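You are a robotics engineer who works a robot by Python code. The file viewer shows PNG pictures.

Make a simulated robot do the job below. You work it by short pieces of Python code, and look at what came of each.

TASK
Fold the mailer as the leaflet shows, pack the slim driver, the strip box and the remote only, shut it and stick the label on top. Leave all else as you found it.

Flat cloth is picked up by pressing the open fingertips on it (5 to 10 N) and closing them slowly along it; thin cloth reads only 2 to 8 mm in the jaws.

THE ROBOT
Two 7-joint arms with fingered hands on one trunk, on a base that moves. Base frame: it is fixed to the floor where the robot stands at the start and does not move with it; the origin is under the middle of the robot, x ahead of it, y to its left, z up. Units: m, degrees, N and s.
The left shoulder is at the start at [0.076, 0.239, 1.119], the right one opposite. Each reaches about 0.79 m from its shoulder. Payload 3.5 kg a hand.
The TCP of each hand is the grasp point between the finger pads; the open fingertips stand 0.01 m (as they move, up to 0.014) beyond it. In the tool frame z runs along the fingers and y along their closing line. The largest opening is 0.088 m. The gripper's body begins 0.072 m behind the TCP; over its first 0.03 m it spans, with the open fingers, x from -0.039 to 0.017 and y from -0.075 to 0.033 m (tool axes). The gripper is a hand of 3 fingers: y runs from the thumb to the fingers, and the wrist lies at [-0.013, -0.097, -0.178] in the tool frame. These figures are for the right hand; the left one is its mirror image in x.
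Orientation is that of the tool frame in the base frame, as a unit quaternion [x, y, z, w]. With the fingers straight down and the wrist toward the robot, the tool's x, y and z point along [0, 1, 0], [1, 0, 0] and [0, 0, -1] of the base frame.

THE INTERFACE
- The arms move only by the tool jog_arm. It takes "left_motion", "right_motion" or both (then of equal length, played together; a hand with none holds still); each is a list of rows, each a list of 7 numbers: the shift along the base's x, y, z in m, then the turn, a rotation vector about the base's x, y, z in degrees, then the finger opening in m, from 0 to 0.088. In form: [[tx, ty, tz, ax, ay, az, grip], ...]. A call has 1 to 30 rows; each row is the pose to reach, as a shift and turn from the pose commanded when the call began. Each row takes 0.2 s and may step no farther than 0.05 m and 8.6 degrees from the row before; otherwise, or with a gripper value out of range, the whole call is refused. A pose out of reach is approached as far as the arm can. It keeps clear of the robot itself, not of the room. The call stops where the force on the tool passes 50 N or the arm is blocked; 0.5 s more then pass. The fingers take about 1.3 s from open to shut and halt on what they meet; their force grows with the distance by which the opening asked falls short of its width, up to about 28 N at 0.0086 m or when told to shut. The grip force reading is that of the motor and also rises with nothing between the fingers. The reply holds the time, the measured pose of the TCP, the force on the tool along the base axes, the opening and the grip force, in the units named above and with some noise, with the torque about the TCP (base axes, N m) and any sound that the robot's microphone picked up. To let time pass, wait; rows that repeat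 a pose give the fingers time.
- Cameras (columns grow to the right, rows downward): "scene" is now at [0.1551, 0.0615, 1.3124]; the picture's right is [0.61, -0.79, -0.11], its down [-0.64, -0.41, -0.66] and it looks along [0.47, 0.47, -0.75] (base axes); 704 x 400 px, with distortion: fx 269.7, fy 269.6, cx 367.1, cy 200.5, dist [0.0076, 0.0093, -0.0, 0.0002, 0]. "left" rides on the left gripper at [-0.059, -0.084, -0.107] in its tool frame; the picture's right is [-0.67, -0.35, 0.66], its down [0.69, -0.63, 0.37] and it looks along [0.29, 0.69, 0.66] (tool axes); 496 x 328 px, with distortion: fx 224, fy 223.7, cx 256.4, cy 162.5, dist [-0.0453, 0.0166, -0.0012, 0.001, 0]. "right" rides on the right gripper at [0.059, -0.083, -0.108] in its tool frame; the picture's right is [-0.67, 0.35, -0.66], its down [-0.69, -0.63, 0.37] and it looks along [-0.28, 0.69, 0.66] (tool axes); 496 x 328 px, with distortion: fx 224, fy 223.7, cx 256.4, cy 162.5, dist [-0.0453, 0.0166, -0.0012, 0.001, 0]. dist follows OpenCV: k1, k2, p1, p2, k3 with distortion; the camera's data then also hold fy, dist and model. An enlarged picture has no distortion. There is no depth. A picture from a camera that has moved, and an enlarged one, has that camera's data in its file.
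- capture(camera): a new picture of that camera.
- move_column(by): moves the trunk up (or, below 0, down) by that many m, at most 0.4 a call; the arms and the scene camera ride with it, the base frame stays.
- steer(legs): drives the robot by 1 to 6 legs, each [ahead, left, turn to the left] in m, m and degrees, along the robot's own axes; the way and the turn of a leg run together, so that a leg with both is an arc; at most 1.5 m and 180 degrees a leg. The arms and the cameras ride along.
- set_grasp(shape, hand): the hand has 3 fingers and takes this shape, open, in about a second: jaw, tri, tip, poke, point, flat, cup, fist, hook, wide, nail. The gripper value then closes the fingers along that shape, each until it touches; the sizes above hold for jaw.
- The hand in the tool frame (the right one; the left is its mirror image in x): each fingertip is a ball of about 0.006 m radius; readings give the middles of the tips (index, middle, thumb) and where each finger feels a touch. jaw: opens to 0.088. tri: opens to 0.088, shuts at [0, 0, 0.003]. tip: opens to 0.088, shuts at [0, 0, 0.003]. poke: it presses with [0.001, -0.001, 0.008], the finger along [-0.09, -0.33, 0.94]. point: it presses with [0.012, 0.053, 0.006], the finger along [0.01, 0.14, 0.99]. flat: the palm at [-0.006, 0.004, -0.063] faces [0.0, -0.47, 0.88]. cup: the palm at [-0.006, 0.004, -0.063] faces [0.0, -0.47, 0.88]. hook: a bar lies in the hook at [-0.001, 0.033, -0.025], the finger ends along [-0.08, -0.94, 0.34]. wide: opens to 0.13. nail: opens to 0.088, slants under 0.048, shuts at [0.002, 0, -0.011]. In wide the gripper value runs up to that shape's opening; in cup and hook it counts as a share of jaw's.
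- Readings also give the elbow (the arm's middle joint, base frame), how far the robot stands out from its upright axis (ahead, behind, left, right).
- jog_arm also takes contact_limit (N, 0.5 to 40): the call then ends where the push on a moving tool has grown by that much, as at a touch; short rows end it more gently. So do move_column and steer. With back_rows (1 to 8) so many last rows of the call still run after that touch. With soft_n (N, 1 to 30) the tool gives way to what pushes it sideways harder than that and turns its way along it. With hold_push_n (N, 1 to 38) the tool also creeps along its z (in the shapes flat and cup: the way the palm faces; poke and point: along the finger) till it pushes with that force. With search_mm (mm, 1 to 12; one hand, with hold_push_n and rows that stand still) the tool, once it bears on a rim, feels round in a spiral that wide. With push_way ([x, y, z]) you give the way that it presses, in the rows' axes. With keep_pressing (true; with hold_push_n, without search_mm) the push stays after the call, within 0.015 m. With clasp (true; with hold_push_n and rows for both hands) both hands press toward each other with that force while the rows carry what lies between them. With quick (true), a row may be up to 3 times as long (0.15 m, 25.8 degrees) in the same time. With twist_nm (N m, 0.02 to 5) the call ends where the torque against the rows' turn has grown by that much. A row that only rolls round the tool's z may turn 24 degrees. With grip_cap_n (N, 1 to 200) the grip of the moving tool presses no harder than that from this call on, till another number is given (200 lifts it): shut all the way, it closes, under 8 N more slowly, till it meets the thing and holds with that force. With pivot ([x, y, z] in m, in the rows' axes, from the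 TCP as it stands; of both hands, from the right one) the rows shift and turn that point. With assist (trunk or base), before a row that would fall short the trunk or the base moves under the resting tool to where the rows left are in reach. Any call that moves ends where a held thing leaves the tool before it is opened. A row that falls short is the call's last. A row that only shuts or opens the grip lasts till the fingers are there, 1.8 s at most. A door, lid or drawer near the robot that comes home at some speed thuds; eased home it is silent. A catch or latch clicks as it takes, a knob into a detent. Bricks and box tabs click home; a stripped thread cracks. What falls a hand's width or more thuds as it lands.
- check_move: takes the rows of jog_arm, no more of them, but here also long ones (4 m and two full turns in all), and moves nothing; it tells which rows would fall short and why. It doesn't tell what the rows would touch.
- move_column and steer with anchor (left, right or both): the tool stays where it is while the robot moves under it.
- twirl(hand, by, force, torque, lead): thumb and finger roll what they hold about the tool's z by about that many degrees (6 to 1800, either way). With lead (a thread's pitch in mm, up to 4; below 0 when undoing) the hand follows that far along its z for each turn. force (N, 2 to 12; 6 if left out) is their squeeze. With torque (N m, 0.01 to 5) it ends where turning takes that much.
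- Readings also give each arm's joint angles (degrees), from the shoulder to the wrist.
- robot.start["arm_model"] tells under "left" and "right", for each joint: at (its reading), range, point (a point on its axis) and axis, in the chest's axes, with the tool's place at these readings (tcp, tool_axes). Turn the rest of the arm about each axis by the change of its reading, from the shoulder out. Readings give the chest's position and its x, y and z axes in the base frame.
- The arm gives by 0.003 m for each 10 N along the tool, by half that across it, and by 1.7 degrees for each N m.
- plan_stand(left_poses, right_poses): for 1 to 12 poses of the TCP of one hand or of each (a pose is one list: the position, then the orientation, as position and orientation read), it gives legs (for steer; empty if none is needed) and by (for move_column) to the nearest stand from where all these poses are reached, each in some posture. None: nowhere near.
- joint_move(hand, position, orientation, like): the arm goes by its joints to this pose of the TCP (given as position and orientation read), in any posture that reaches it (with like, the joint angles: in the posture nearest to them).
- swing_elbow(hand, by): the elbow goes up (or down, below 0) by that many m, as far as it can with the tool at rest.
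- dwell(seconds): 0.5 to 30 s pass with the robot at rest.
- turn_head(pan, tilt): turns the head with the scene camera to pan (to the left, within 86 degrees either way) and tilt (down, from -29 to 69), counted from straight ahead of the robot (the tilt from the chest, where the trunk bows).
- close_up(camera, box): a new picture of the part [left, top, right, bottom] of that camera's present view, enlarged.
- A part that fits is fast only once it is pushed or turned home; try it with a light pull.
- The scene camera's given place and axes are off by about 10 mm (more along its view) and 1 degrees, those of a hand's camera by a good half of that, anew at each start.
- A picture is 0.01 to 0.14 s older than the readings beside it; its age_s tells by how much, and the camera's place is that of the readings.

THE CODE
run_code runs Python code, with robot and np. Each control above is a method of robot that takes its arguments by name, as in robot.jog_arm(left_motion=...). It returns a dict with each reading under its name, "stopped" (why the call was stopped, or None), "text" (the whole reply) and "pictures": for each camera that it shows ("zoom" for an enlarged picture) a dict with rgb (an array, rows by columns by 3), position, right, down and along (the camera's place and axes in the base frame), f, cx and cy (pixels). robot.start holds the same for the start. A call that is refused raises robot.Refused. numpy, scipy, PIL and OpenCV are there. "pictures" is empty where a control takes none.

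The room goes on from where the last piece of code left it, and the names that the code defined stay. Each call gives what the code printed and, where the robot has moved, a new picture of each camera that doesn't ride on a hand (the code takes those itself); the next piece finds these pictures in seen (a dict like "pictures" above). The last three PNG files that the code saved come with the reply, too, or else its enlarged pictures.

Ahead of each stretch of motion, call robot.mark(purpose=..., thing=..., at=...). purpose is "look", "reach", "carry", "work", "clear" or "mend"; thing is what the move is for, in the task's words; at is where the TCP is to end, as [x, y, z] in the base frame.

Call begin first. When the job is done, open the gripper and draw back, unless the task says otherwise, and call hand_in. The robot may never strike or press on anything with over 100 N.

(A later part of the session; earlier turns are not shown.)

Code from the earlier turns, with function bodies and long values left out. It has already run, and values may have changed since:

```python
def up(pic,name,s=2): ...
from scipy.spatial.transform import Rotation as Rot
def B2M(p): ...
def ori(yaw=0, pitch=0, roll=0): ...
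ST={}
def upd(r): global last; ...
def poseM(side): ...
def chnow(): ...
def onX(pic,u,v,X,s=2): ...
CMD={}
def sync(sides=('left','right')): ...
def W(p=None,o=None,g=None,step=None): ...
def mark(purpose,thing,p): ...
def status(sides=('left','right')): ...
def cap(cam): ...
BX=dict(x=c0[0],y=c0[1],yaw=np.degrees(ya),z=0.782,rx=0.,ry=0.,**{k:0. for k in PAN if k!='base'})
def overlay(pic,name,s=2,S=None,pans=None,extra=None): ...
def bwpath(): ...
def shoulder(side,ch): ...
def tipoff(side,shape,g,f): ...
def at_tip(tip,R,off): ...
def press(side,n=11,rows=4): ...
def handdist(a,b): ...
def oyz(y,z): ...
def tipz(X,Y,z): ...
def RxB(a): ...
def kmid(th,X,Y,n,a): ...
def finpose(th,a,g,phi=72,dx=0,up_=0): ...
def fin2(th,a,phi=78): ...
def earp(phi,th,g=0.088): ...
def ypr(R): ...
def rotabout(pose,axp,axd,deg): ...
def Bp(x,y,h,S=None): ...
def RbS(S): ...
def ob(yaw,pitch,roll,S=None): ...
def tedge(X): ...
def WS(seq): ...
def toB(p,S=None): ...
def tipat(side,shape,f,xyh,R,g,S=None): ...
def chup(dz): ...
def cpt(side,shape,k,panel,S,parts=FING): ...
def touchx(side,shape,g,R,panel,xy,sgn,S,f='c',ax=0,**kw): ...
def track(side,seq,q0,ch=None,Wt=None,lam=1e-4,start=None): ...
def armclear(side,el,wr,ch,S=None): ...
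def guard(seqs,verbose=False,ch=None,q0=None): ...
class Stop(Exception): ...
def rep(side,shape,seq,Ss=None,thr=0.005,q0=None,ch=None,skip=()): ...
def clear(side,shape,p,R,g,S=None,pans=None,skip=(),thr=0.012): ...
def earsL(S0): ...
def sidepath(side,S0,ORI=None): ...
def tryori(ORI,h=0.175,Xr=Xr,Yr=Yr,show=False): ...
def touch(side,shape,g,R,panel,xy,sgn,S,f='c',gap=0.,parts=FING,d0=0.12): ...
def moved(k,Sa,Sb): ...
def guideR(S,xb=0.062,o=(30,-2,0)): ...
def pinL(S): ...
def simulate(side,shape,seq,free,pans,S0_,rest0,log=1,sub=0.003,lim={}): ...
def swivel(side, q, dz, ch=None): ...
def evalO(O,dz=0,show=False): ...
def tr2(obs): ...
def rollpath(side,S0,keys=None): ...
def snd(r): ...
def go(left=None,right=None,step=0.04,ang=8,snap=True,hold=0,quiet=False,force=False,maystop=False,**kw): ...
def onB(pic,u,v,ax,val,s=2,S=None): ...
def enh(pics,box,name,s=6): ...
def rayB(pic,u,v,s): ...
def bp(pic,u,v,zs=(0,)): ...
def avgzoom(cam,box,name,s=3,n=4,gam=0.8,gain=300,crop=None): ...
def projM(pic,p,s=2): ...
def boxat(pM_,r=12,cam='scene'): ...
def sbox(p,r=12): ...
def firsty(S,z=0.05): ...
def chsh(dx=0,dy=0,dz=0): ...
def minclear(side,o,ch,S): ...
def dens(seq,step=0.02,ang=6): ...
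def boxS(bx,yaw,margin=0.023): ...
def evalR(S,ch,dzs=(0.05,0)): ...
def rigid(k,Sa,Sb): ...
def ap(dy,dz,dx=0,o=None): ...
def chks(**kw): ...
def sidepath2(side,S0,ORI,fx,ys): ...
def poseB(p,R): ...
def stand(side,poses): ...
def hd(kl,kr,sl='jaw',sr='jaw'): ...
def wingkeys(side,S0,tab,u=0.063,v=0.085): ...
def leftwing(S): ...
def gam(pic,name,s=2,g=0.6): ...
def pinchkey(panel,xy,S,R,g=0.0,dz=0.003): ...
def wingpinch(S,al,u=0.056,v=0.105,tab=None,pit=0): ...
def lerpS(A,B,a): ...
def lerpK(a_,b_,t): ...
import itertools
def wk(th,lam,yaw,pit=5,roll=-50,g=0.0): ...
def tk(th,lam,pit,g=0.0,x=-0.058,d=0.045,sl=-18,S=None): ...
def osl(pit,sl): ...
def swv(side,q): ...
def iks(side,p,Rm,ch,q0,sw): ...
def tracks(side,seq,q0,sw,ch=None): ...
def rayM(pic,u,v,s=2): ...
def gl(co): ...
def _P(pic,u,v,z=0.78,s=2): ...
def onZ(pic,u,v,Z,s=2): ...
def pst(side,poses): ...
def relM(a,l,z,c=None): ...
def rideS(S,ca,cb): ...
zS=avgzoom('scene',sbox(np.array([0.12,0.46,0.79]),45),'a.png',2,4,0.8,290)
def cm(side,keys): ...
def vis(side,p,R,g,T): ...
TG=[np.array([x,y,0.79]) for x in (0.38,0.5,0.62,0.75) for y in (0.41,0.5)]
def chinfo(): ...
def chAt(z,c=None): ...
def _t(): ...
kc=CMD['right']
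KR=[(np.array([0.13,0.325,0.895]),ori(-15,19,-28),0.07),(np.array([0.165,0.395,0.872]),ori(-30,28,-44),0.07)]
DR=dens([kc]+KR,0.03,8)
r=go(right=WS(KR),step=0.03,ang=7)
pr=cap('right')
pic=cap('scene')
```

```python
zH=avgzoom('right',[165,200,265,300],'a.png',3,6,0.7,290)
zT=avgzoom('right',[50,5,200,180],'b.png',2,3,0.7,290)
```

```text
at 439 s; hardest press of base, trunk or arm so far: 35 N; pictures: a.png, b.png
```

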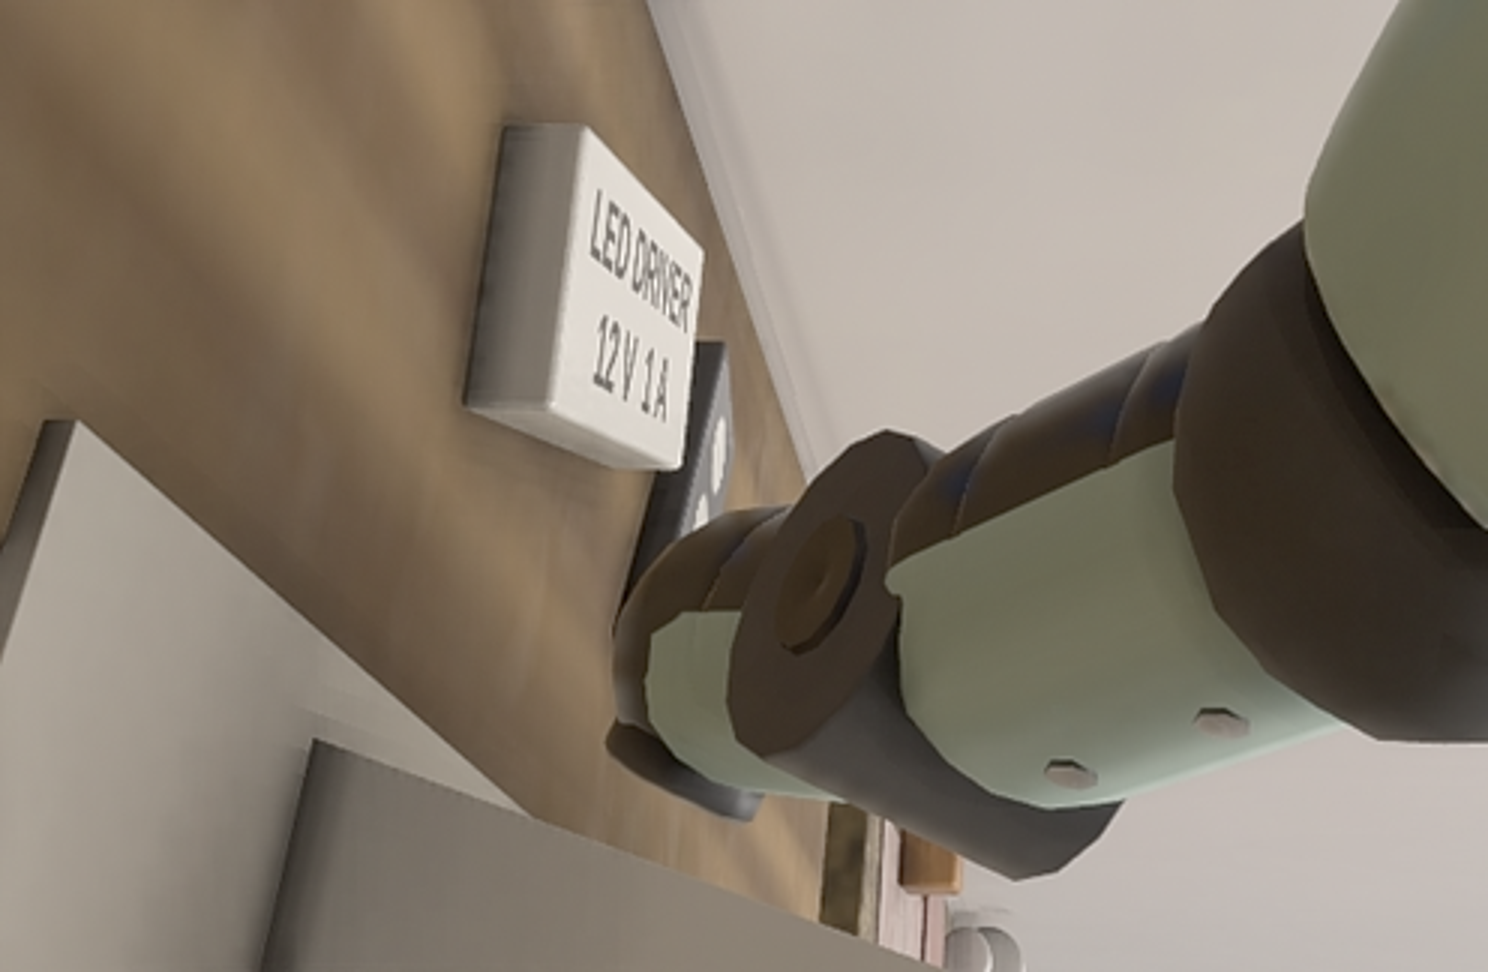

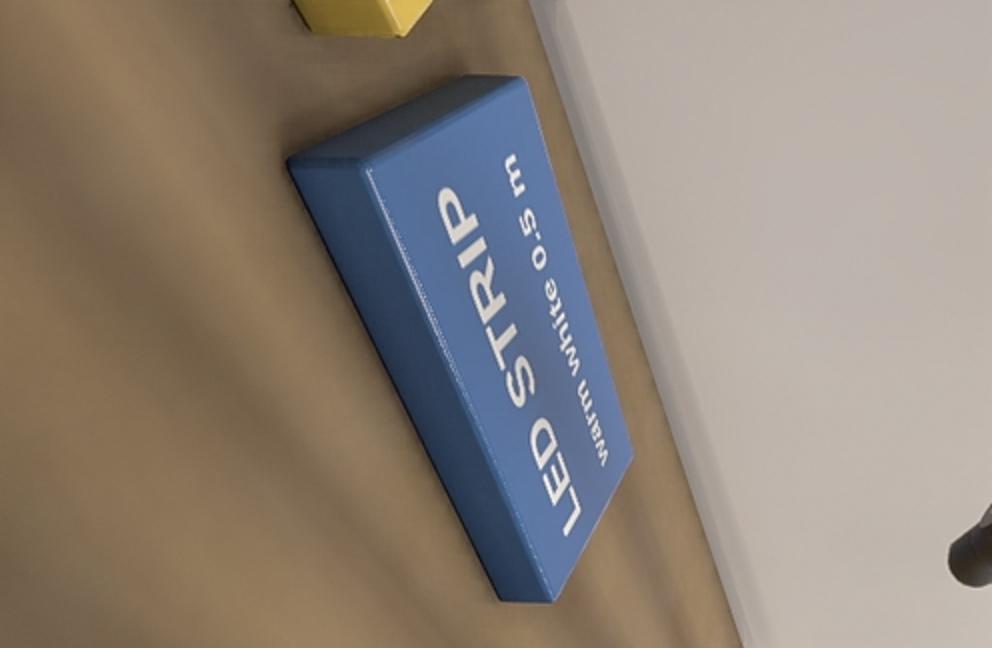

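```python
def _t():
    print('cam',B2M(np.array(zH['position'])).round(3))
    f=lambda u,v,z:onZ(zH,u,v,z,3).round(4)
    print('driver bottom',f(503,127,0.78),f(465,406,0.78),f(615,469,0.78))
    for h in (0.793,0.795,0.797,0.80):
        print(h,f(586,126,h)[:2],f(551,408,h)[:2],f(680,470,h)[:2],f(704,250,h)[:2])
    print('remote bottom',f(655,475,0.78),f(615,620,0.78))
    for h in (0.788,0.79,0.793): print(' top',h,f(725,341,h)[:2],f(735,445,h)[:2],f(690,520,h)[:2])
    print('third',f(606,740,0.78),f(730,818,0.78),f(755,820,0.79))
    print('foot',f(45,420,0.78),f(77,421,0.785),f(535,815,0.785),'strut',f(315,739,0.785),f(262,970,0.785))
    print('table back',f(650,0,0.78),f(810,480,0.78))
    g=lambda u,v,z:onZ(zT,u,v,z,2).round(4)
    print('strip bottom',g(286,163,0.78),g(499,602,0.78),g(466,74,0.78))
    for h in (0.793,0.795):
        T=np.array([g(364,162,h),g(556,603,h),g(635,455,h),g(526,77,h)]); print(h,T[:,:2].tolist(),T.mean(0).round(4),np.linalg.norm(T[1]-T[0]).round(4),np.linalg.norm(T[2]-T[1]).round(4),np.degrees(np.arctan2(*(T[1]-T[0]+T[2]-T[3])[[1,0]])).round(1))
    for a,b in zip([(364,162),(556,603),(635,455),(526,77)],[(655,382),(864,552),(951,484),(745,321)]): print(tr2([(zT,*a),(zS,*b)]))
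_t()
```

```text
cam [0.042 0.34  0.87 ]
driver bottom [0.3498 0.4695 0.78  ] [0.3589 0.4302 0.78  ] [0.4678 0.45   0.78  ]
0.793 [0.3483 0.4693] [0.3568 0.4296] [0.4652 0.4494] [0.4587 0.4903]
0.795 [0.3403 0.466 ] [0.3487 0.4273] [0.4542 0.4465] [0.448  0.4864]
0.797 [0.3324 0.4626] [0.3406 0.4249] [0.4433 0.4437] [0.4372 0.4825]
0.8 [0.3206 0.4576] [0.3284 0.4214] [0.4269 0.4395] [0.4211 0.4767]
remote bottom [0.5083 0.4594 0.78  ] [0.4889 0.4272 0.78  ]
 top 0.788 [0.5265 0.4938] [0.5587 0.4796] [0.5117 0.4514]
 top 0.79 [0.5148 0.49  ] [0.5462 0.4762] [0.5003 0.4487]
 top 0.793 [0.4971 0.4844] [0.5274 0.4711] [0.4832 0.4446]
third [0.4972 0.4074 0.78  ] [0.6753 0.4161 0.78  ] [0.6497 0.4126 0.79  ]
foot [0.2328 0.3922 0.78  ] [0.2279 0.3909 0.785 ] [0.4243 0.3857 0.785 ] strut [0.3084 0.3789 0.785 ] [0.3076 0.3568 0.785 ]
table back [0.4328 0.5325 0.78  ] [0.7727 0.5268 0.78  ]
strip bottom [0.0993 0.4489 0.78  ] [0.18   0.4324 0.78  ] [0.1094 0.5023 0.78  ]
0.793 [[0.0971, 0.4458], [0.1775, 0.4308], [0.1878, 0.483], [0.1078, 0.4981]] [0.1426 0.4644 0.793 ] 0.0818 0.0532 -10.6
0.795 [[0.0957, 0.4431], [0.174, 0.4285], [0.1841, 0.4793], [0.1061, 0.494]] [0.14   0.4612 0.795 ] 0.0796 0.0518 -10.6
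(array([0.1019, 0.4548, 0.7864]), [0.0001, 0.0001])
(array([0.1853, 0.4361, 0.7885]), [0.0, 0.0])
(array([0.196 , 0.4904, 0.7884]), [0.0006, 0.0006])
(array([0.1131, 0.5098, 0.7868]), [0.0006, 0.0006])
at 439 s; hardest press of base, trunk or arm so far: 35 N; pictures: none, as the robot has not moved
```

```python
TG2=[np.array([x,y,0.79]) for x,y in ((0.49,0.42),(0.55,0.49),(0.6,0.41),(0.75,0.41),(0.75,0.5))]
def _t():
    q0=np.array(ST['right_joint angles']); ch=chnow()
    for p,o in [((0.165,0.415,0.872),(-26,12,-42)),((0.165,0.42,0.872),(-25,8,-38)),((0.165,0.425,0.865),(-27,10,-34)),((0.16,0.43,0.865),(-22,8,-40))]:
        k=(np.array(p),ori(*o),0.08); t=track('right',[k],q0,ch)[-1]; print(p,o,t[0].round(),round(t[2],4),vis('right',*k,TG2))
    k=(np.array([0.145,0.467,0.792]),ori(-11,3,-13),0.076)
    rep('right','jaw',dens([CMD['right'],(np.array([0.165,0.42,0.872]),ori(-25,8,-38),0.08),(k[0]+np.array([0,-0.004,0.04]),k[1],0.076),k],0.025,8),thr=0.006)
    for y in (0.3,0.25,0.2): pass
    print('gusset',[B2M(onX(pr,(u+.5)/3-.5,(v+.5)/3-.5,0.308)) if False else None for u,v in [(510,830)]])
    for u,v in [(510,830),(700,900),(940,980)]:
        c,d=rayM(pr,u,v,3)
        if (onZ(pr,u,v,0.0,3)-c)@(B2M(np.array(pr['position'])+np.array(pr['along']))-c)<0: d=-d
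        print((c+d*(0.308-c[0])/d[0]).round(3))
_t()
```

```text
(0.165, 0.415, 0.872) (-26, 12, -42) [  93.   43.  -77.   40.   80. -126.  100.] 0.0001 [(231, 257), (243, 229), None, None, (253, 243)]
(0.165, 0.42, 0.872) (-25, 8, -38) [  93.   43.  -75.   37.   80. -123.   98.] 0.0001 [None, (258, 229), None, None, None]
(0.165, 0.425, 0.865) (-27, 10, -34) [  92.   45.  -75.   39.   79. -121.  102.] 0.0001 [None, None, None, None, None]
(0.16, 0.43, 0.865) (-22, 8, -40) [  94.   39.  -77.   29.   76. -115.   89.] 0.0001 [None, (254, 242), None, None, None]
0 [0.164 0.398 0.87 ] g0.070 [  89   49  -80   61   78 -138  117]  el [0.26 0.15 1.03]  
1 [0.164 0.405 0.871] g0.073 [  90   48  -79   55   79 -133  111]  el [0.25 0.15 1.03]  
2 [0.165 0.413 0.871] g0.077 [  92   46  -77   47   80 -128  106]  el [0.24 0.14 1.03]  
3 [0.165 0.42  0.872] g0.080 [  93   43  -75   37   80 -123   98]  el [0.23 0.14 1.04]  
4 [0.16  0.431 0.862] g0.079 [  92   46  -74   41   79 -115   96]  el [0.24 0.14 1.04]  
5 [0.155 0.442 0.852] g0.078 [  91   49  -73   44   77 -107   94]  el [0.26 0.15 1.04]  
6 [0.15  0.452 0.842] g0.077 [ 89  52 -71  46  76 -98  91]  el [0.27 0.15 1.04]  
7 [0.145 0.463 0.832] g0.076 [ 87  54 -70  48  74 -89  88]  el [0.29 0.15 1.03]  
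8 [0.145 0.465 0.812] g0.076 [ 86  52 -71  45  73 -86  87]  el [0.28 0.15 1.02]  ARM-leaf:28
9 [0.145 0.467 0.792] g0.076 [ 85  50 -71  42  71 -82  86]  el [0.28 0.15 1.01] itip/table:3.5 ttip/table:0.0 ARM-leaf:25
gusset [None]
[0.308 0.379 0.785]
[0.308 0.358 0.854]
[0.308 0.336 0.934]
at 439 s; hardest press of base, trunk or arm so far: 35 N; pictures: none, as the robot has not moved
```

```python
Rg=ori(-11,1,-13); pg=np.array([0.145,0.467,0.792])
for g_ in (0.078,0.065,0.053): print(g_,clear('right','jaw',pg,Rg,g_,thr=0.008))
mark('reach','strip box',pg)
r=go(right=[W(np.array([0.16,0.43,0.858]),ori(-21,13,-29),0.076),W(pg+np.array([0,-0.002,0.028]),Rg,0.078)],step=0.02,ang=7)
pr=cap('right')
def rectM(cx,cy,L,Wd,yaw,z):
    c,s=np.cos(np.radians(yaw)),np.sin(np.radians(yaw)); return np.array([[cx+c*a*L/2-s*b*Wd/2,cy+s*a*L/2+c*b*Wd/2,z] for a,b in ((-1,-1),(1,-1),(1,1),(-1,1))])
overlay(pr,'or.png',3,extra=rectM(0.145,0.467,0.082,0.053,-11,0.793))
```

```text
0.078 {('itip', 'table'): 2.0, ('mtip', 'table'): 5.2, ('ttip', 'table'): 1.5}
0.065 {('itip', 'table'): 1.9, ('mtip', 'table'): 5.0, ('ttip', 'table'): 1.6}
0.053 {('itip', 'table'): 1.8, ('mtip', 'table'): 4.9, ('ttip', 'table'): 1.7}
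t 440.8 stopped: None
right p [0.1479 0.4638 0.819 ] ypr [-11.1   1.2 -13.3] F [-0.1 -0.9 -0.7] w 0.0763 gf 0.0 el [0.28 0.15 1.03] q [ 86  53 -68  45  74 -88  86]
  resync right [ 0.0029 -0.0012 -0.001 ]
at 441 s; hardest press of base, trunk or arm so far: 35 N; pictures: scene, or.png
```

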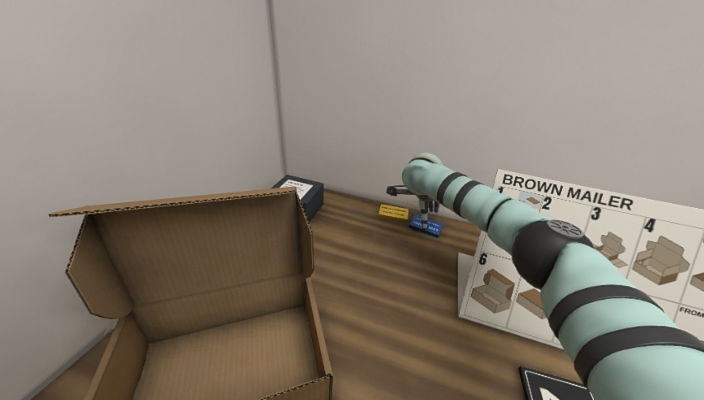

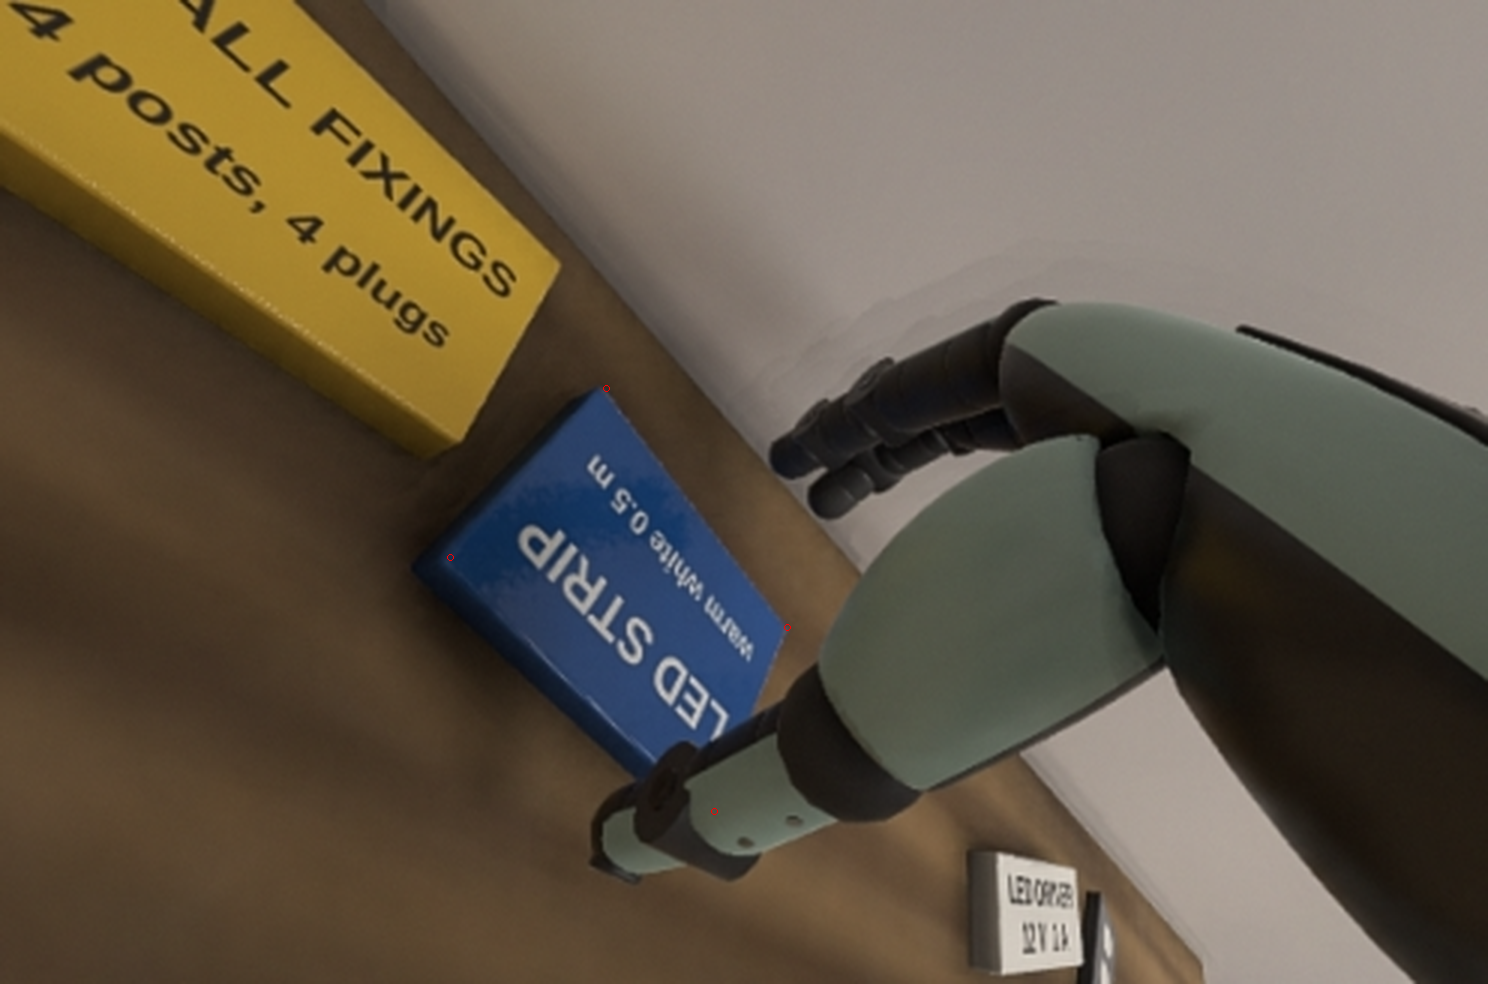

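```python
zH2=avgzoom('right',[310,255,420,328],'a.png',3,4,0.7,290)
pg=np.array([0.1445,0.4662,0.7922])
r=go(right=[W(pg,Rg,0.075,0.01)],contact_limit=6,maystop=True)
r=go(right=[W(None,None,0.04)],hold=3,grip_cap_n=12)
zH3=avgzoom('right',[300,240,440,328],'b.png',3,4,0.7,290)
pr=cap('right'); gam(pr,'r.png',2,0.7)
```

```text
t 442.3 stopped: None
right p [0.1427 0.4659 0.7911] ypr [-11.3   1.2 -13.3] F [-0.6 -0.5 -0.7] w 0.0733 gf 0.1 el [0.27 0.14 1.02] q [ 85  49 -68  40  72 -84  84]
t 444.2 stopped: None
right p [0.1427 0.4658 0.7914] ypr [-11.1   1.  -13.3] F [ 0.2 -0.9  0.2] w 0.0507 gf 11.9 el [0.27 0.14 1.02] q [ 85  49 -68  40  72 -84  84]
  > right_touch: [[0.0054, 0.0281, 0.0033], [-0.009, 0.0274, 0.0026], [0.0, -0.0258, 0.0029]]
at 444 s; hardest press of base, trunk or arm so far: 35 N; pictures: scene, a.png, b.png, r.png
```

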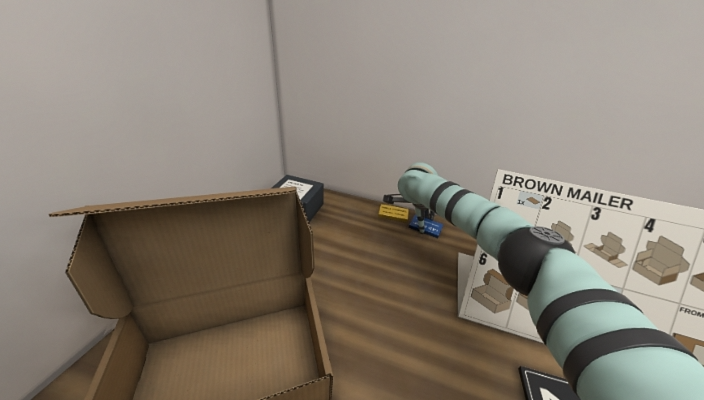

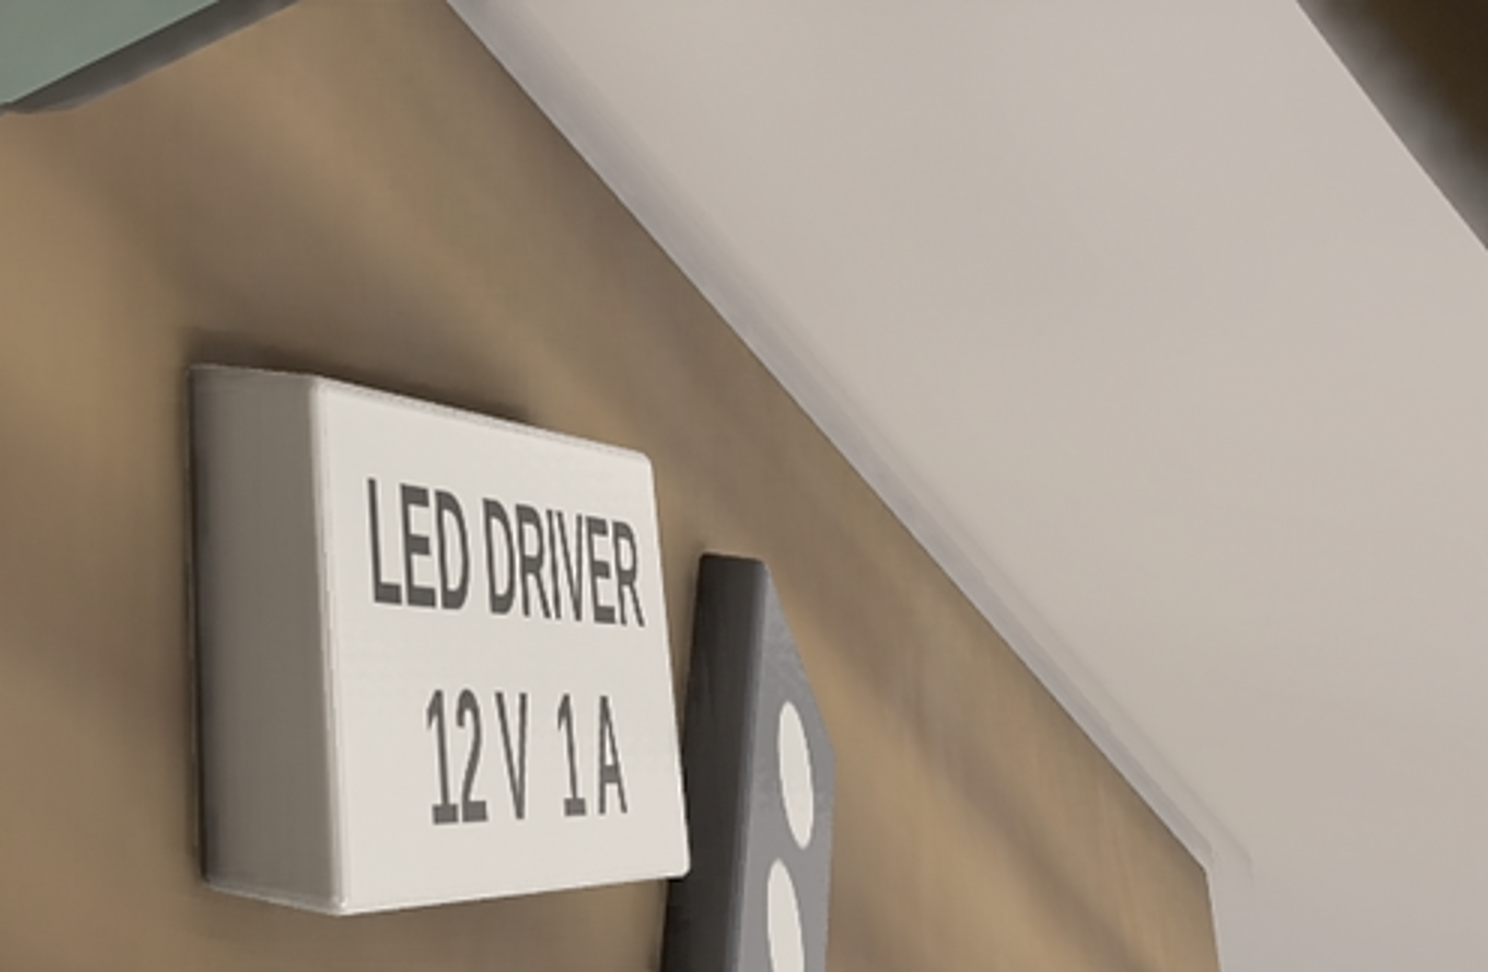

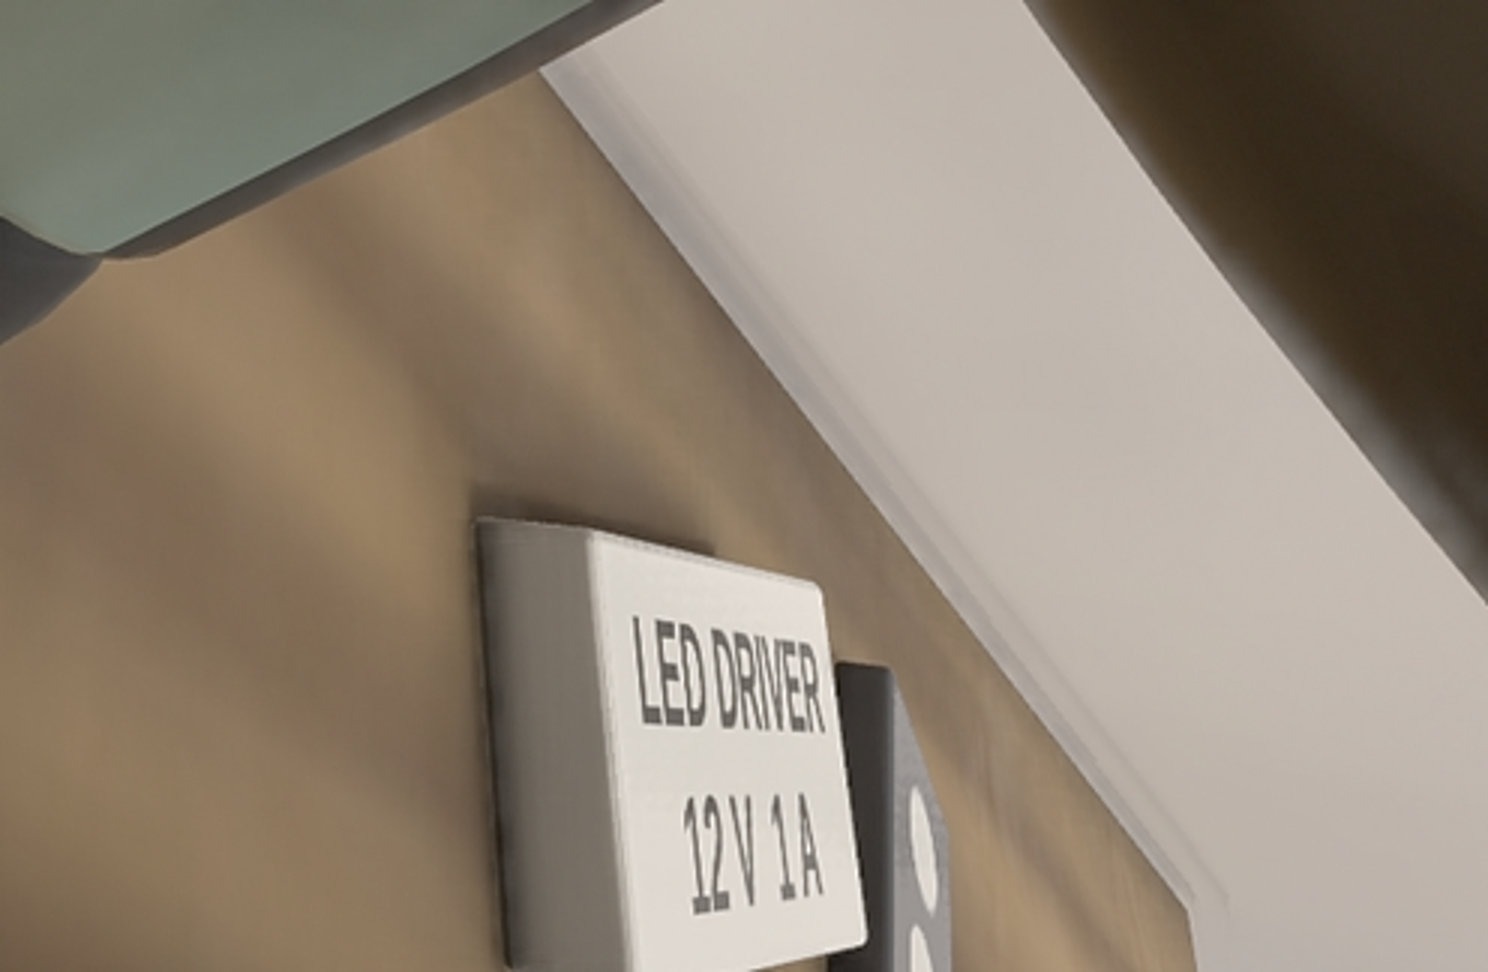

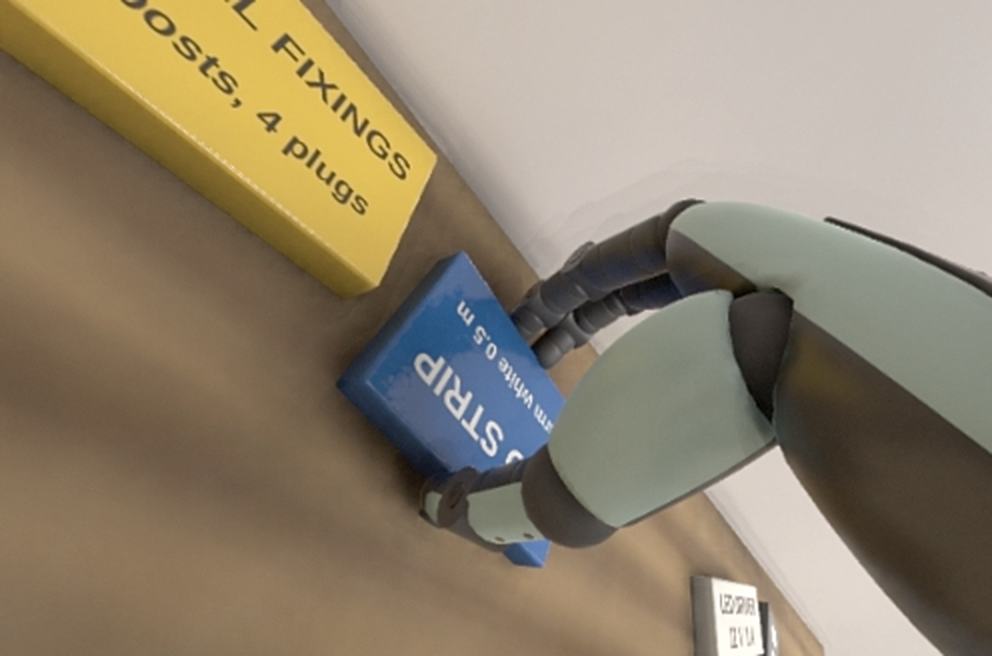

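```python
def _t():
    f=lambda u,v,z:onZ(zH2,u,v,z,3).round(4)
    print('cam',B2M(np.array(zH2['position'])).round(3))
    print('driver bottom',f(190,366,0.78),f(202,885,0.78))
    for h in (0.793,0.794): print(h,f(318,374,h)[:2],f(338,915,h)[:2],f(691,875,h)[:2],f(650,455,h)[:2])
    print('remote bottom',f(702,553,0.78),f(660,970,0.78))
    for h in (0.788,0.79): print(' top',h,f(765,560,h)[:2],f(836,765,h)[:2],f(738,970,h)[:2],f(826,970,h)[:2],'btn',f(795,775,h)[:2],f(785,925,h)[:2])
    print('table corner',f(1207,870,0.78))
_t()
kc=(poseM('right')[0],CMD['right'][1],0.04); kgS=kc
def _t2(rel,x,y,ch,show=True):
    Rp=ob(rel,1,-13); pp=Bp(x,y,0.0128)
    yw=rel+BX['yaw']
    K_=[(kc[0]+np.array([0,-0.004,0.035]),kc[1],0.04),(np.array([0.125,0.36,0.89]),ori(-11+(yw+11)*0.15,3,-13),0.04),(np.array([0.085,0.2,0.915]),ori(-11+(yw+11)*0.45,3,-13),0.04),(Bp(0.13,-0.035,0.135),ori(-11+(yw+11)*0.8,2,-13),0.04),(Bp(x+0.03,y-0.02,0.125),Rp,0.04),(Bp(x,y-0.005,0.07),Rp,0.04),(pp,Rp,0.04)]
    D_=dens([kc]+K_,0.05,15); D_=[(a,b,0.06) for a,b,c in D_]
    rep('right','jaw',D_,thr=0.012,ch=ch); return K_
print('rel90'); _t2(88,-0.06,0.0,chnow()); print('rel0'); _t2(0,-0.06,0.022,chnow())
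```

```text
cam [0.059 0.403 0.902]
driver bottom [0.3545 0.4701 0.78  ] [0.3625 0.429  0.78  ]
0.793 [0.3537 0.4705] [0.361  0.4288] [0.4737 0.4495] [0.4645 0.4908]
0.794 [0.351  0.4699] [0.3583 0.4286] [0.4699 0.4491] [0.4608 0.49  ]
remote bottom [0.5363 0.4947 0.78  ] [0.5073 0.4428 0.78  ]
 top 0.788 [0.5371 0.4951] [0.569  0.4766] [0.5115 0.4449] [0.5551 0.451 ] btn [0.5457 0.4713] [0.5353 0.453 ]
 top 0.79 [0.5288 0.4934] [0.5601 0.4753] [0.5035 0.4442] [0.5464 0.4501] btn [0.5372 0.4701] [0.527  0.4521]
table corner [0.9485 0.5231 0.78  ]
rel90
0 [0.143 0.466 0.791] g0.060 [ 85  48 -68  38  72 -83  83]  el [0.27 0.15 1.01] itip/table:1.3 mtip/table:4.4 ttip/table:1.1 ARM-leaf:28
1 [0.143 0.462 0.826] g0.060 [ 87  52 -67  44  74 -90  86]  el [0.28 0.15 1.03]  
2 [0.137 0.428 0.848] g0.060 [ 85  61 -66  66  77 -95  91]  el [0.33 0.15 1.04]  
3 [0.131 0.394 0.869] g0.060 [ 84  68 -65  81  79 -98  94]  el [0.36 0.15 1.05]  
4 [0.125 0.36  0.89 ] g0.060 [ 84  73 -64  92  81 -99  94]  el [0.38 0.14 1.07]  
5 [0.115 0.32  0.896] g0.060 [ 83  77 -63 104  81 -97  91]  el [0.4  0.14 1.07]  
6 [0.105 0.28  0.903] g0.060 [ 82  80 -62 113  81 -93  87]  el [0.42 0.13 1.08]  
7 [0.095 0.24  0.909] g0.060 [ 82  82 -60 121  82 -90  82]  el [0.43 0.13 1.08]  
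8 [0.085 0.2   0.915] g0.060 [ 82  84 -58 128  83 -86  77]  el [0.43 0.13 1.09]  
9 [0.066 0.159 0.916] g0.060 [ 82  82 -57 132  83 -83  70]  el [0.43 0.13 1.09]  
10 [0.046 0.117 0.916] g0.060 [ 82  79 -57 135  85 -80  63]  el [0.42 0.13 1.08]  
11 [0.027 0.076 0.917] g0.060 [ 84  75 -56 137  86 -78  56]  el [0.4  0.14 1.07] mid/wR:0.9 mtip/wR:9.9 index/wR:10.5 
12 [0.008 0.035 0.917] g0.060 [ 85  70 -56 138  89 -76  49]  el [0.37 0.15 1.07]  
13 [-0.027  0.015  0.915] g0.060 [ 87  62 -58 133  89 -76  44]  el [0.33 0.15 1.06]  
14 [-0.062 -0.005  0.912] g0.060 [ 89  54 -60 127  90 -76  38]  el [0.29 0.15 1.05]  
15 [-0.097 -0.024  0.91 ] g0.060 [ 91  47 -61 120  92 -75  31]  el [0.25 0.14 1.04]  
16 [-0.132 -0.044  0.907] g0.060 [ 93  39 -61 113  94 -74  23]  el [0.21 0.13 1.03]  
17 [-0.149 -0.046  0.88 ] g0.060 [ 90  36 -63 109  90 -72  21]  el [0.2  0.13 1.01]  
18 [-0.165 -0.049  0.852] g0.060 [ 88  32 -65 105  86 -70  19]  el [0.19 0.12 1.  ]  
19 [-0.167 -0.046  0.824] g0.060 [ 85  31 -66 103  82 -68  16]  el [0.19 0.11 0.98]  
20 [-0.168 -0.044  0.795] g0.060 [ 82  30 -67 101  79 -65  14]  el [0.19 0.11 0.96] itip/base:1.7 mtip/base:4.8 ttip/base:1.5 cam/fw:3.1 itip/table:4.9 mtip/table:8.0 ttip/table:4.7 ARM-box:26
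rel0
0 [0.143 0.466 0.791] g0.060 [ 85  48 -68  38  72 -83  83]  el [0.27 0.15 1.01] itip/table:1.3 mtip/table:4.4 ttip/table:1.1 ARM-leaf:28
1 [0.143 0.462 0.826] g0.060 [ 87  52 -67  44  74 -90  86]  el [0.28 0.15 1.03]  
2 [0.137 0.428 0.848] g0.060 [ 86  59 -67  63  78 -98  96]  el [0.32 0.15 1.04]  
3 [0.131 0.394 0.869] g0.060 [  86   65  -66   77   82 -105  103]  el [0.34 0.15 1.05]  
4 [0.125 0.36  0.89 ] g0.060 [  87   68  -66   88   86 -112  110]  el [0.36 0.15 1.06]  
5 [0.115 0.32  0.896] g0.060 [  88   70  -67   98   90 -116  116]  el [0.37 0.15 1.07]  
6 [0.105 0.28  0.903] g0.060 [  90   71  -68  107   94 -120  122]  el [0.37 0.15 1.08]  
7 [0.095 0.24  0.909] g0.060 [  92   72  -69  114   99 -124  128]  el [0.37 0.15 1.09]  
8 [0.085 0.2   0.915] g0.060 [  95   71  -71  121  104 -128  135]  el [0.36 0.15 1.1 ]  
9 [0.066 0.159 0.916] g0.060 [  99   67  -74  126  108 -132  142]  el [0.33 0.15 1.11]  
10 [0.046 0.117 0.916] g0.060 [ 104   62  -77  129  112 -134  149]  el [0.3  0.15 1.12]  
11 [0.027 0.076 0.917] g0.060 [ 109   55  -79  130  116 -135  155]  el [0.27 0.14 1.13]  
12 [0.008 0.035 0.917] g0.060 [ 113   48  -81  131  119 -135  159]  el [0.23 0.13 1.14] mid/wR:10.7 index/wR:8.4 
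13 [-0.03   0.02   0.915] g0.060 [ 113   41  -80  124  118 -135  157]  el [0.19 0.12 1.13]  
14 [-0.068  0.005  0.912] g0.060 [ 112   34  -79  117  116 -135  154]  el [0.16 0.11 1.12]  
15 [-0.107 -0.011  0.91 ] g0.060 [ 111   27  -77  108  113 -135  150]  el [0.13 0.09 1.11]  
16 [-0.145 -0.026  0.907] g0.060 [ 110   20  -75   99  109 -135  144]  el [0.1  0.07 1.09]  
17 [-0.161 -0.028  0.88 ] g0.060 [ 106   16  -75   95  103 -134  141]  el [0.09 0.06 1.06]  
18 [-0.178 -0.03   0.852] g0.060 [ 103   12  -76   89   96 -131  138]  el [0.08 0.05 1.04]  
19 [-0.179 -0.028  0.824] g0.060 [  99   11  -77   88   91 -129  136]  el [0.09 0.04 1.02]  
20 [-0.181 -0.026  0.795] g0.060 [  96   10  -78   86   86 -125  134]  el [0.09 0.04 1.  ] itip/base:1.7 mtip/base:4.8 ttip/base:1.5 cam/fw:10.9 cam/eFL:11.4 cam/sL:5.2 cam/tL:5.2 cam/iL:9.5 itip/table:4.9 mtip/table:8.0 ttip/table:4.7
at 444 s; hardest press of base, trunk or arm so far: 35 N; pictures: none, as the robot has not moved
```

```python
def _t2(rel,x,y,ch):
    Rp=ob(rel,1,-13); pp=Bp(x,y,0.0128); yw=rel+BX['yaw']
    K_=[(kc[0]+np.array([0,-0.004,0.035]),kc[1],0.04),(np.array([0.13,0.36,0.885]),ori(0,3,-13),0.04),(np.array([0.11,0.2,0.91]),ori(18,3,-13),0.04),(Bp(0.19,-0.035,0.135),ori(yw-2,2,-13),0.04),(Bp(x+0.02,-0.03,0.13),Rp,0.04),(Bp(x,y-0.012,0.09),Rp,0.04),(Bp(x,y,0.035),Rp,0.04),(pp,Rp,0.04)]
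    D_=dens([kc]+K_,0.05,15); D_=[(a,b,0.06) for a,b,c in D_]
    rep('right','jaw',D_,thr=0.015,ch=ch); return K_
KP=_t2(3,0.06,0.022,chnow()); print(chks(right=WS(KP)))
```

```text
0 [0.143 0.466 0.791] g0.060 [ 85  48 -68  38  72 -83  83]  el [0.27 0.15 1.01] itip/table:1.3 mtip/table:4.4 ttip/table:1.1 ARM-leaf:28
1 [0.143 0.462 0.826] g0.060 [ 87  52 -67  44  74 -90  86]  el [0.28 0.15 1.03]  
2 [0.138 0.428 0.846] g0.060 [ 85  60 -66  64  77 -97  94]  el [0.32 0.15 1.04]  
3 [0.134 0.394 0.865] g0.060 [  85   66  -66   78   81 -102  100]  el [0.35 0.15 1.05]  
4 [0.13  0.36  0.885] g0.060 [  85   70  -66   90   84 -107  105]  el [0.37 0.15 1.06]  
5 [0.125 0.32  0.891] g0.060 [  85   74  -66  101   86 -110  109]  el [0.39 0.14 1.07]  
6 [0.12  0.28  0.898] g0.060 [  86   76  -66  111   89 -112  113]  el [0.4  0.14 1.08]  
7 [0.115 0.24  0.904] g0.060 [  87   78  -66  120   92 -115  117]  el [0.4  0.14 1.09]  
8 [0.11 0.2  0.91] g0.060 [  89   78  -66  127   95 -118  121]  el [0.4  0.14 1.09]  
9 [0.092 0.156 0.912] g0.060 [  92   75  -68  133   99 -122  126]  el [0.38 0.14 1.1 ]  
10 [0.075 0.113 0.915] g0.060 [  96   70  -69  138  102 -125  131]  el [0.35 0.15 1.1 ]  
11 [0.057 0.069 0.917] g0.060 [ 101   64  -72  141  106 -128  137]  el [0.32 0.15 1.11]  
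12 [0.026 0.049 0.916] g0.060 [ 105   56  -75  137  108 -129  142]  el [0.28 0.15 1.11] index/wR:9.7 
13 [-0.005  0.03   0.914] g0.060 [ 108   49  -77  132  110 -130  145]  el [0.23 0.14 1.12] mid/wR:10.1 
14 [-0.036  0.01   0.912] g0.060 [ 110   42  -78  126  111 -131  146]  el [0.2  0.12 1.12]  
15 [-0.056  0.021  0.892] g0.060 [ 105   39  -77  121  105 -130  142]  el [0.19 0.12 1.09]  
16 [-0.075  0.032  0.872] g0.060 [ 101   36  -76  116   99 -129  137]  el [0.18 0.12 1.07]  
17 [-0.079  0.037  0.845] g0.060 [  97   35  -77  114   93 -127  135]  el [0.18 0.12 1.04]  
18 [-0.082  0.042  0.817] g0.060 [  93   34  -78  112   87 -125  133]  el [0.18 0.12 1.02] mid/bw:12.6 index/bw:13.4 
19 [-0.082  0.042  0.795] g0.060 [  90   33  -79  111   83 -123  132]  el [0.19 0.12 1.  ] itip/base:1.7 mtip/base:4.8 ttip/base:1.5 cam/fw:3.8 mid/bw:12.6 index/bw:13.4 itip/table:4.9 mtip/table:8.0 ttip/table:4.7 
every row is in reach
at 444 s; hardest press of base, trunk or arm so far: 35 N; pictures: scene
```

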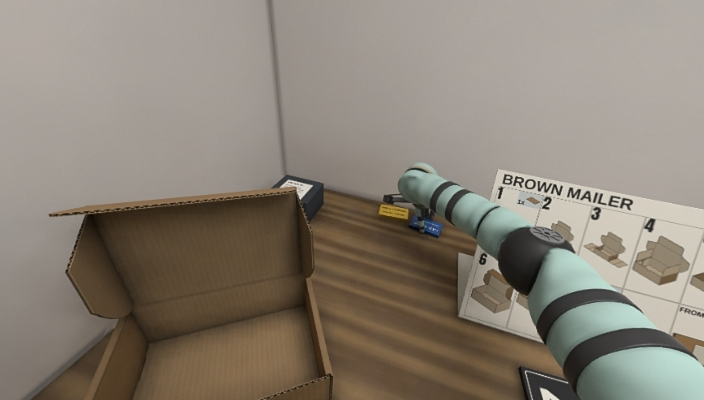

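```python
mark('carry','strip box',Bp(0.06,0.025,0.0128))
r=go(right=[W(kc[0]+np.array([0,-0.003,0.02]),kc[1],0.04,0.012),W(np.array([0.138,0.42,0.835]),ori(-8,2,-13),0.04),W(np.array([0.125,0.30,0.84]),ori(4,3,-13),0.04)],step=0.03,ang=6)
r=upd(robot.move_column(by=0.12)); sync(); print(r['stopped']); status(['right']); chinfo()
r=upd(robot.turn_head(pan=0,tilt=36))
x_,y_=0.06,0.025; Rp=ob(-4,1,-13); yw=BX['yaw']-4
KP=[(np.array([0.095,0.16,0.95]),ori(18,3,-13),0.04),(Bp(0.19,-0.04,0.15),ori(yw-2,2,-13),0.04),(Bp(x_+0.02,-0.035,0.135),Rp,0.04),(Bp(x_,y_-0.014,0.09),Rp,0.04),(Bp(x_,y_,0.04),Rp,0.04),(Bp(x_,y_,0.0128),Rp,0.04)]
rep('right','jaw',[(a,b,0.06) for a,b,c in dens([CMD['right']]+KP,0.05,15)],thr=0.015); print(chks(right=WS(KP)))
pic=cap('scene'); overlay(pic,'s.png',2)
```

```text
t 447.0 stopped: None
right p [0.1215 0.2997 0.8395] ypr [  4.1   2.6 -13.1] F [-0.9  1.1 -0.2] w 0.0502 gf 12.5 el [0.39 0.14 1.06] q [  83   73  -71  105   82 -107  115]
  > right_touch: [[0.005, 0.0281, 0.0037], [-0.0089, 0.0282, 0.0028], [-0.0002, -0.0267, 0.0031]]
  resync right [-0.0035 -0.0003 -0.0005]
None
t 449.0 stopped: None
right p [0.1238 0.3    0.9584] ypr [  4.    2.9 -13.1] F [0.1 1.1 0.5] w 0.0501 gf 12.1 el [0.38 0.1  1.14] q [  67   59  -59   90   74 -108  105]
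  > right_touch: [[0.0052, 0.028, 0.0039], [-0.0089, 0.0273, 0.0033], [-0.0005, -0.0275, 0.0033]]
chest z 1.183 fwd 0.004 bow 6.0 shR [ 0.357 -0.203  1.179] shL [-0.035 -0.48   1.179] [-0.258, 0.197] 35 N swv 28 86
0 [0.124 0.3   0.958] g0.060 [  67   59  -59   90   74 -107  105]  el [0.38 0.11 1.14]  
1 [0.114 0.253 0.956] g0.060 [  65   60  -60  101   75 -112  111]  el [0.39 0.1  1.14]  
2 [0.105 0.207 0.953] g0.060 [  65   60  -61  110   77 -116  117]  el [0.39 0.1  1.14]  
3 [0.095 0.16  0.95 ] g0.060 [  65   59  -63  118   79 -121  123]  el [0.38 0.1  1.13]  
4 [0.083 0.128 0.944] g0.060 [  65   57  -65  122   80 -124  126]  el [0.37 0.1  1.13]  
5 [0.072 0.097 0.938] g0.060 [  66   53  -67  125   81 -128  130]  el [0.36 0.1  1.12]  
6 [0.06  0.065 0.932] g0.060 [  67   49  -70  127   82 -131  134]  el [0.34 0.1  1.11]  
7 [0.029 0.045 0.927] g0.060 [  69   43  -72  123   84 -134  138]  el [0.3  0.1  1.11] index/wR:14.3 
8 [-0.002  0.026  0.922] g0.060 [  72   36  -73  118   85 -136  140]  el [0.26 0.09 1.1 ] mid/wR:10.4 
9 [-0.033  0.006  0.917] g0.060 [  73   29  -74  112   86 -137  141]  el [0.23 0.07 1.1 ]  
10 [-0.055  0.02   0.895] g0.060 [  71   26  -73  104   77 -129  132]  el [0.22 0.06 1.08]  
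11 [-0.076  0.033  0.872] g0.060 [  70   23  -74   95   70 -121  125]  el [0.21 0.05 1.07]  
12 [-0.08   0.039  0.847] g0.060 [  69   22  -76   91   65 -115  121]  el [0.21 0.05 1.06]  
13 [-0.084  0.044  0.822] g0.060 [  68   20  -78   87   60 -110  119]  el [0.21 0.04 1.05] mid/bw:10.1 itip/bw:12.8 mtip/bw:13.9 index/bw:9.0 mid/lid:13.7 index/lid:13.9 
14 [-0.084  0.044  0.795] g0.060 [  66   19  -80   83   56 -105  117]  el [0.21 0.03 1.04] itip/base:1.7 mtip/base:4.8 ttip/base:1.5 cam/fw:10.7 mid/bw:10.1 itip/bw:12.8 mtip/bw:13.9 index/bw:9.0 itip/table:4.9 mtip/table:8.0 ttip/table:4.7 
every row is in reach
at 450 s; hardest press of base, trunk or arm so far: 35 N; pictures: scene, s.png
```

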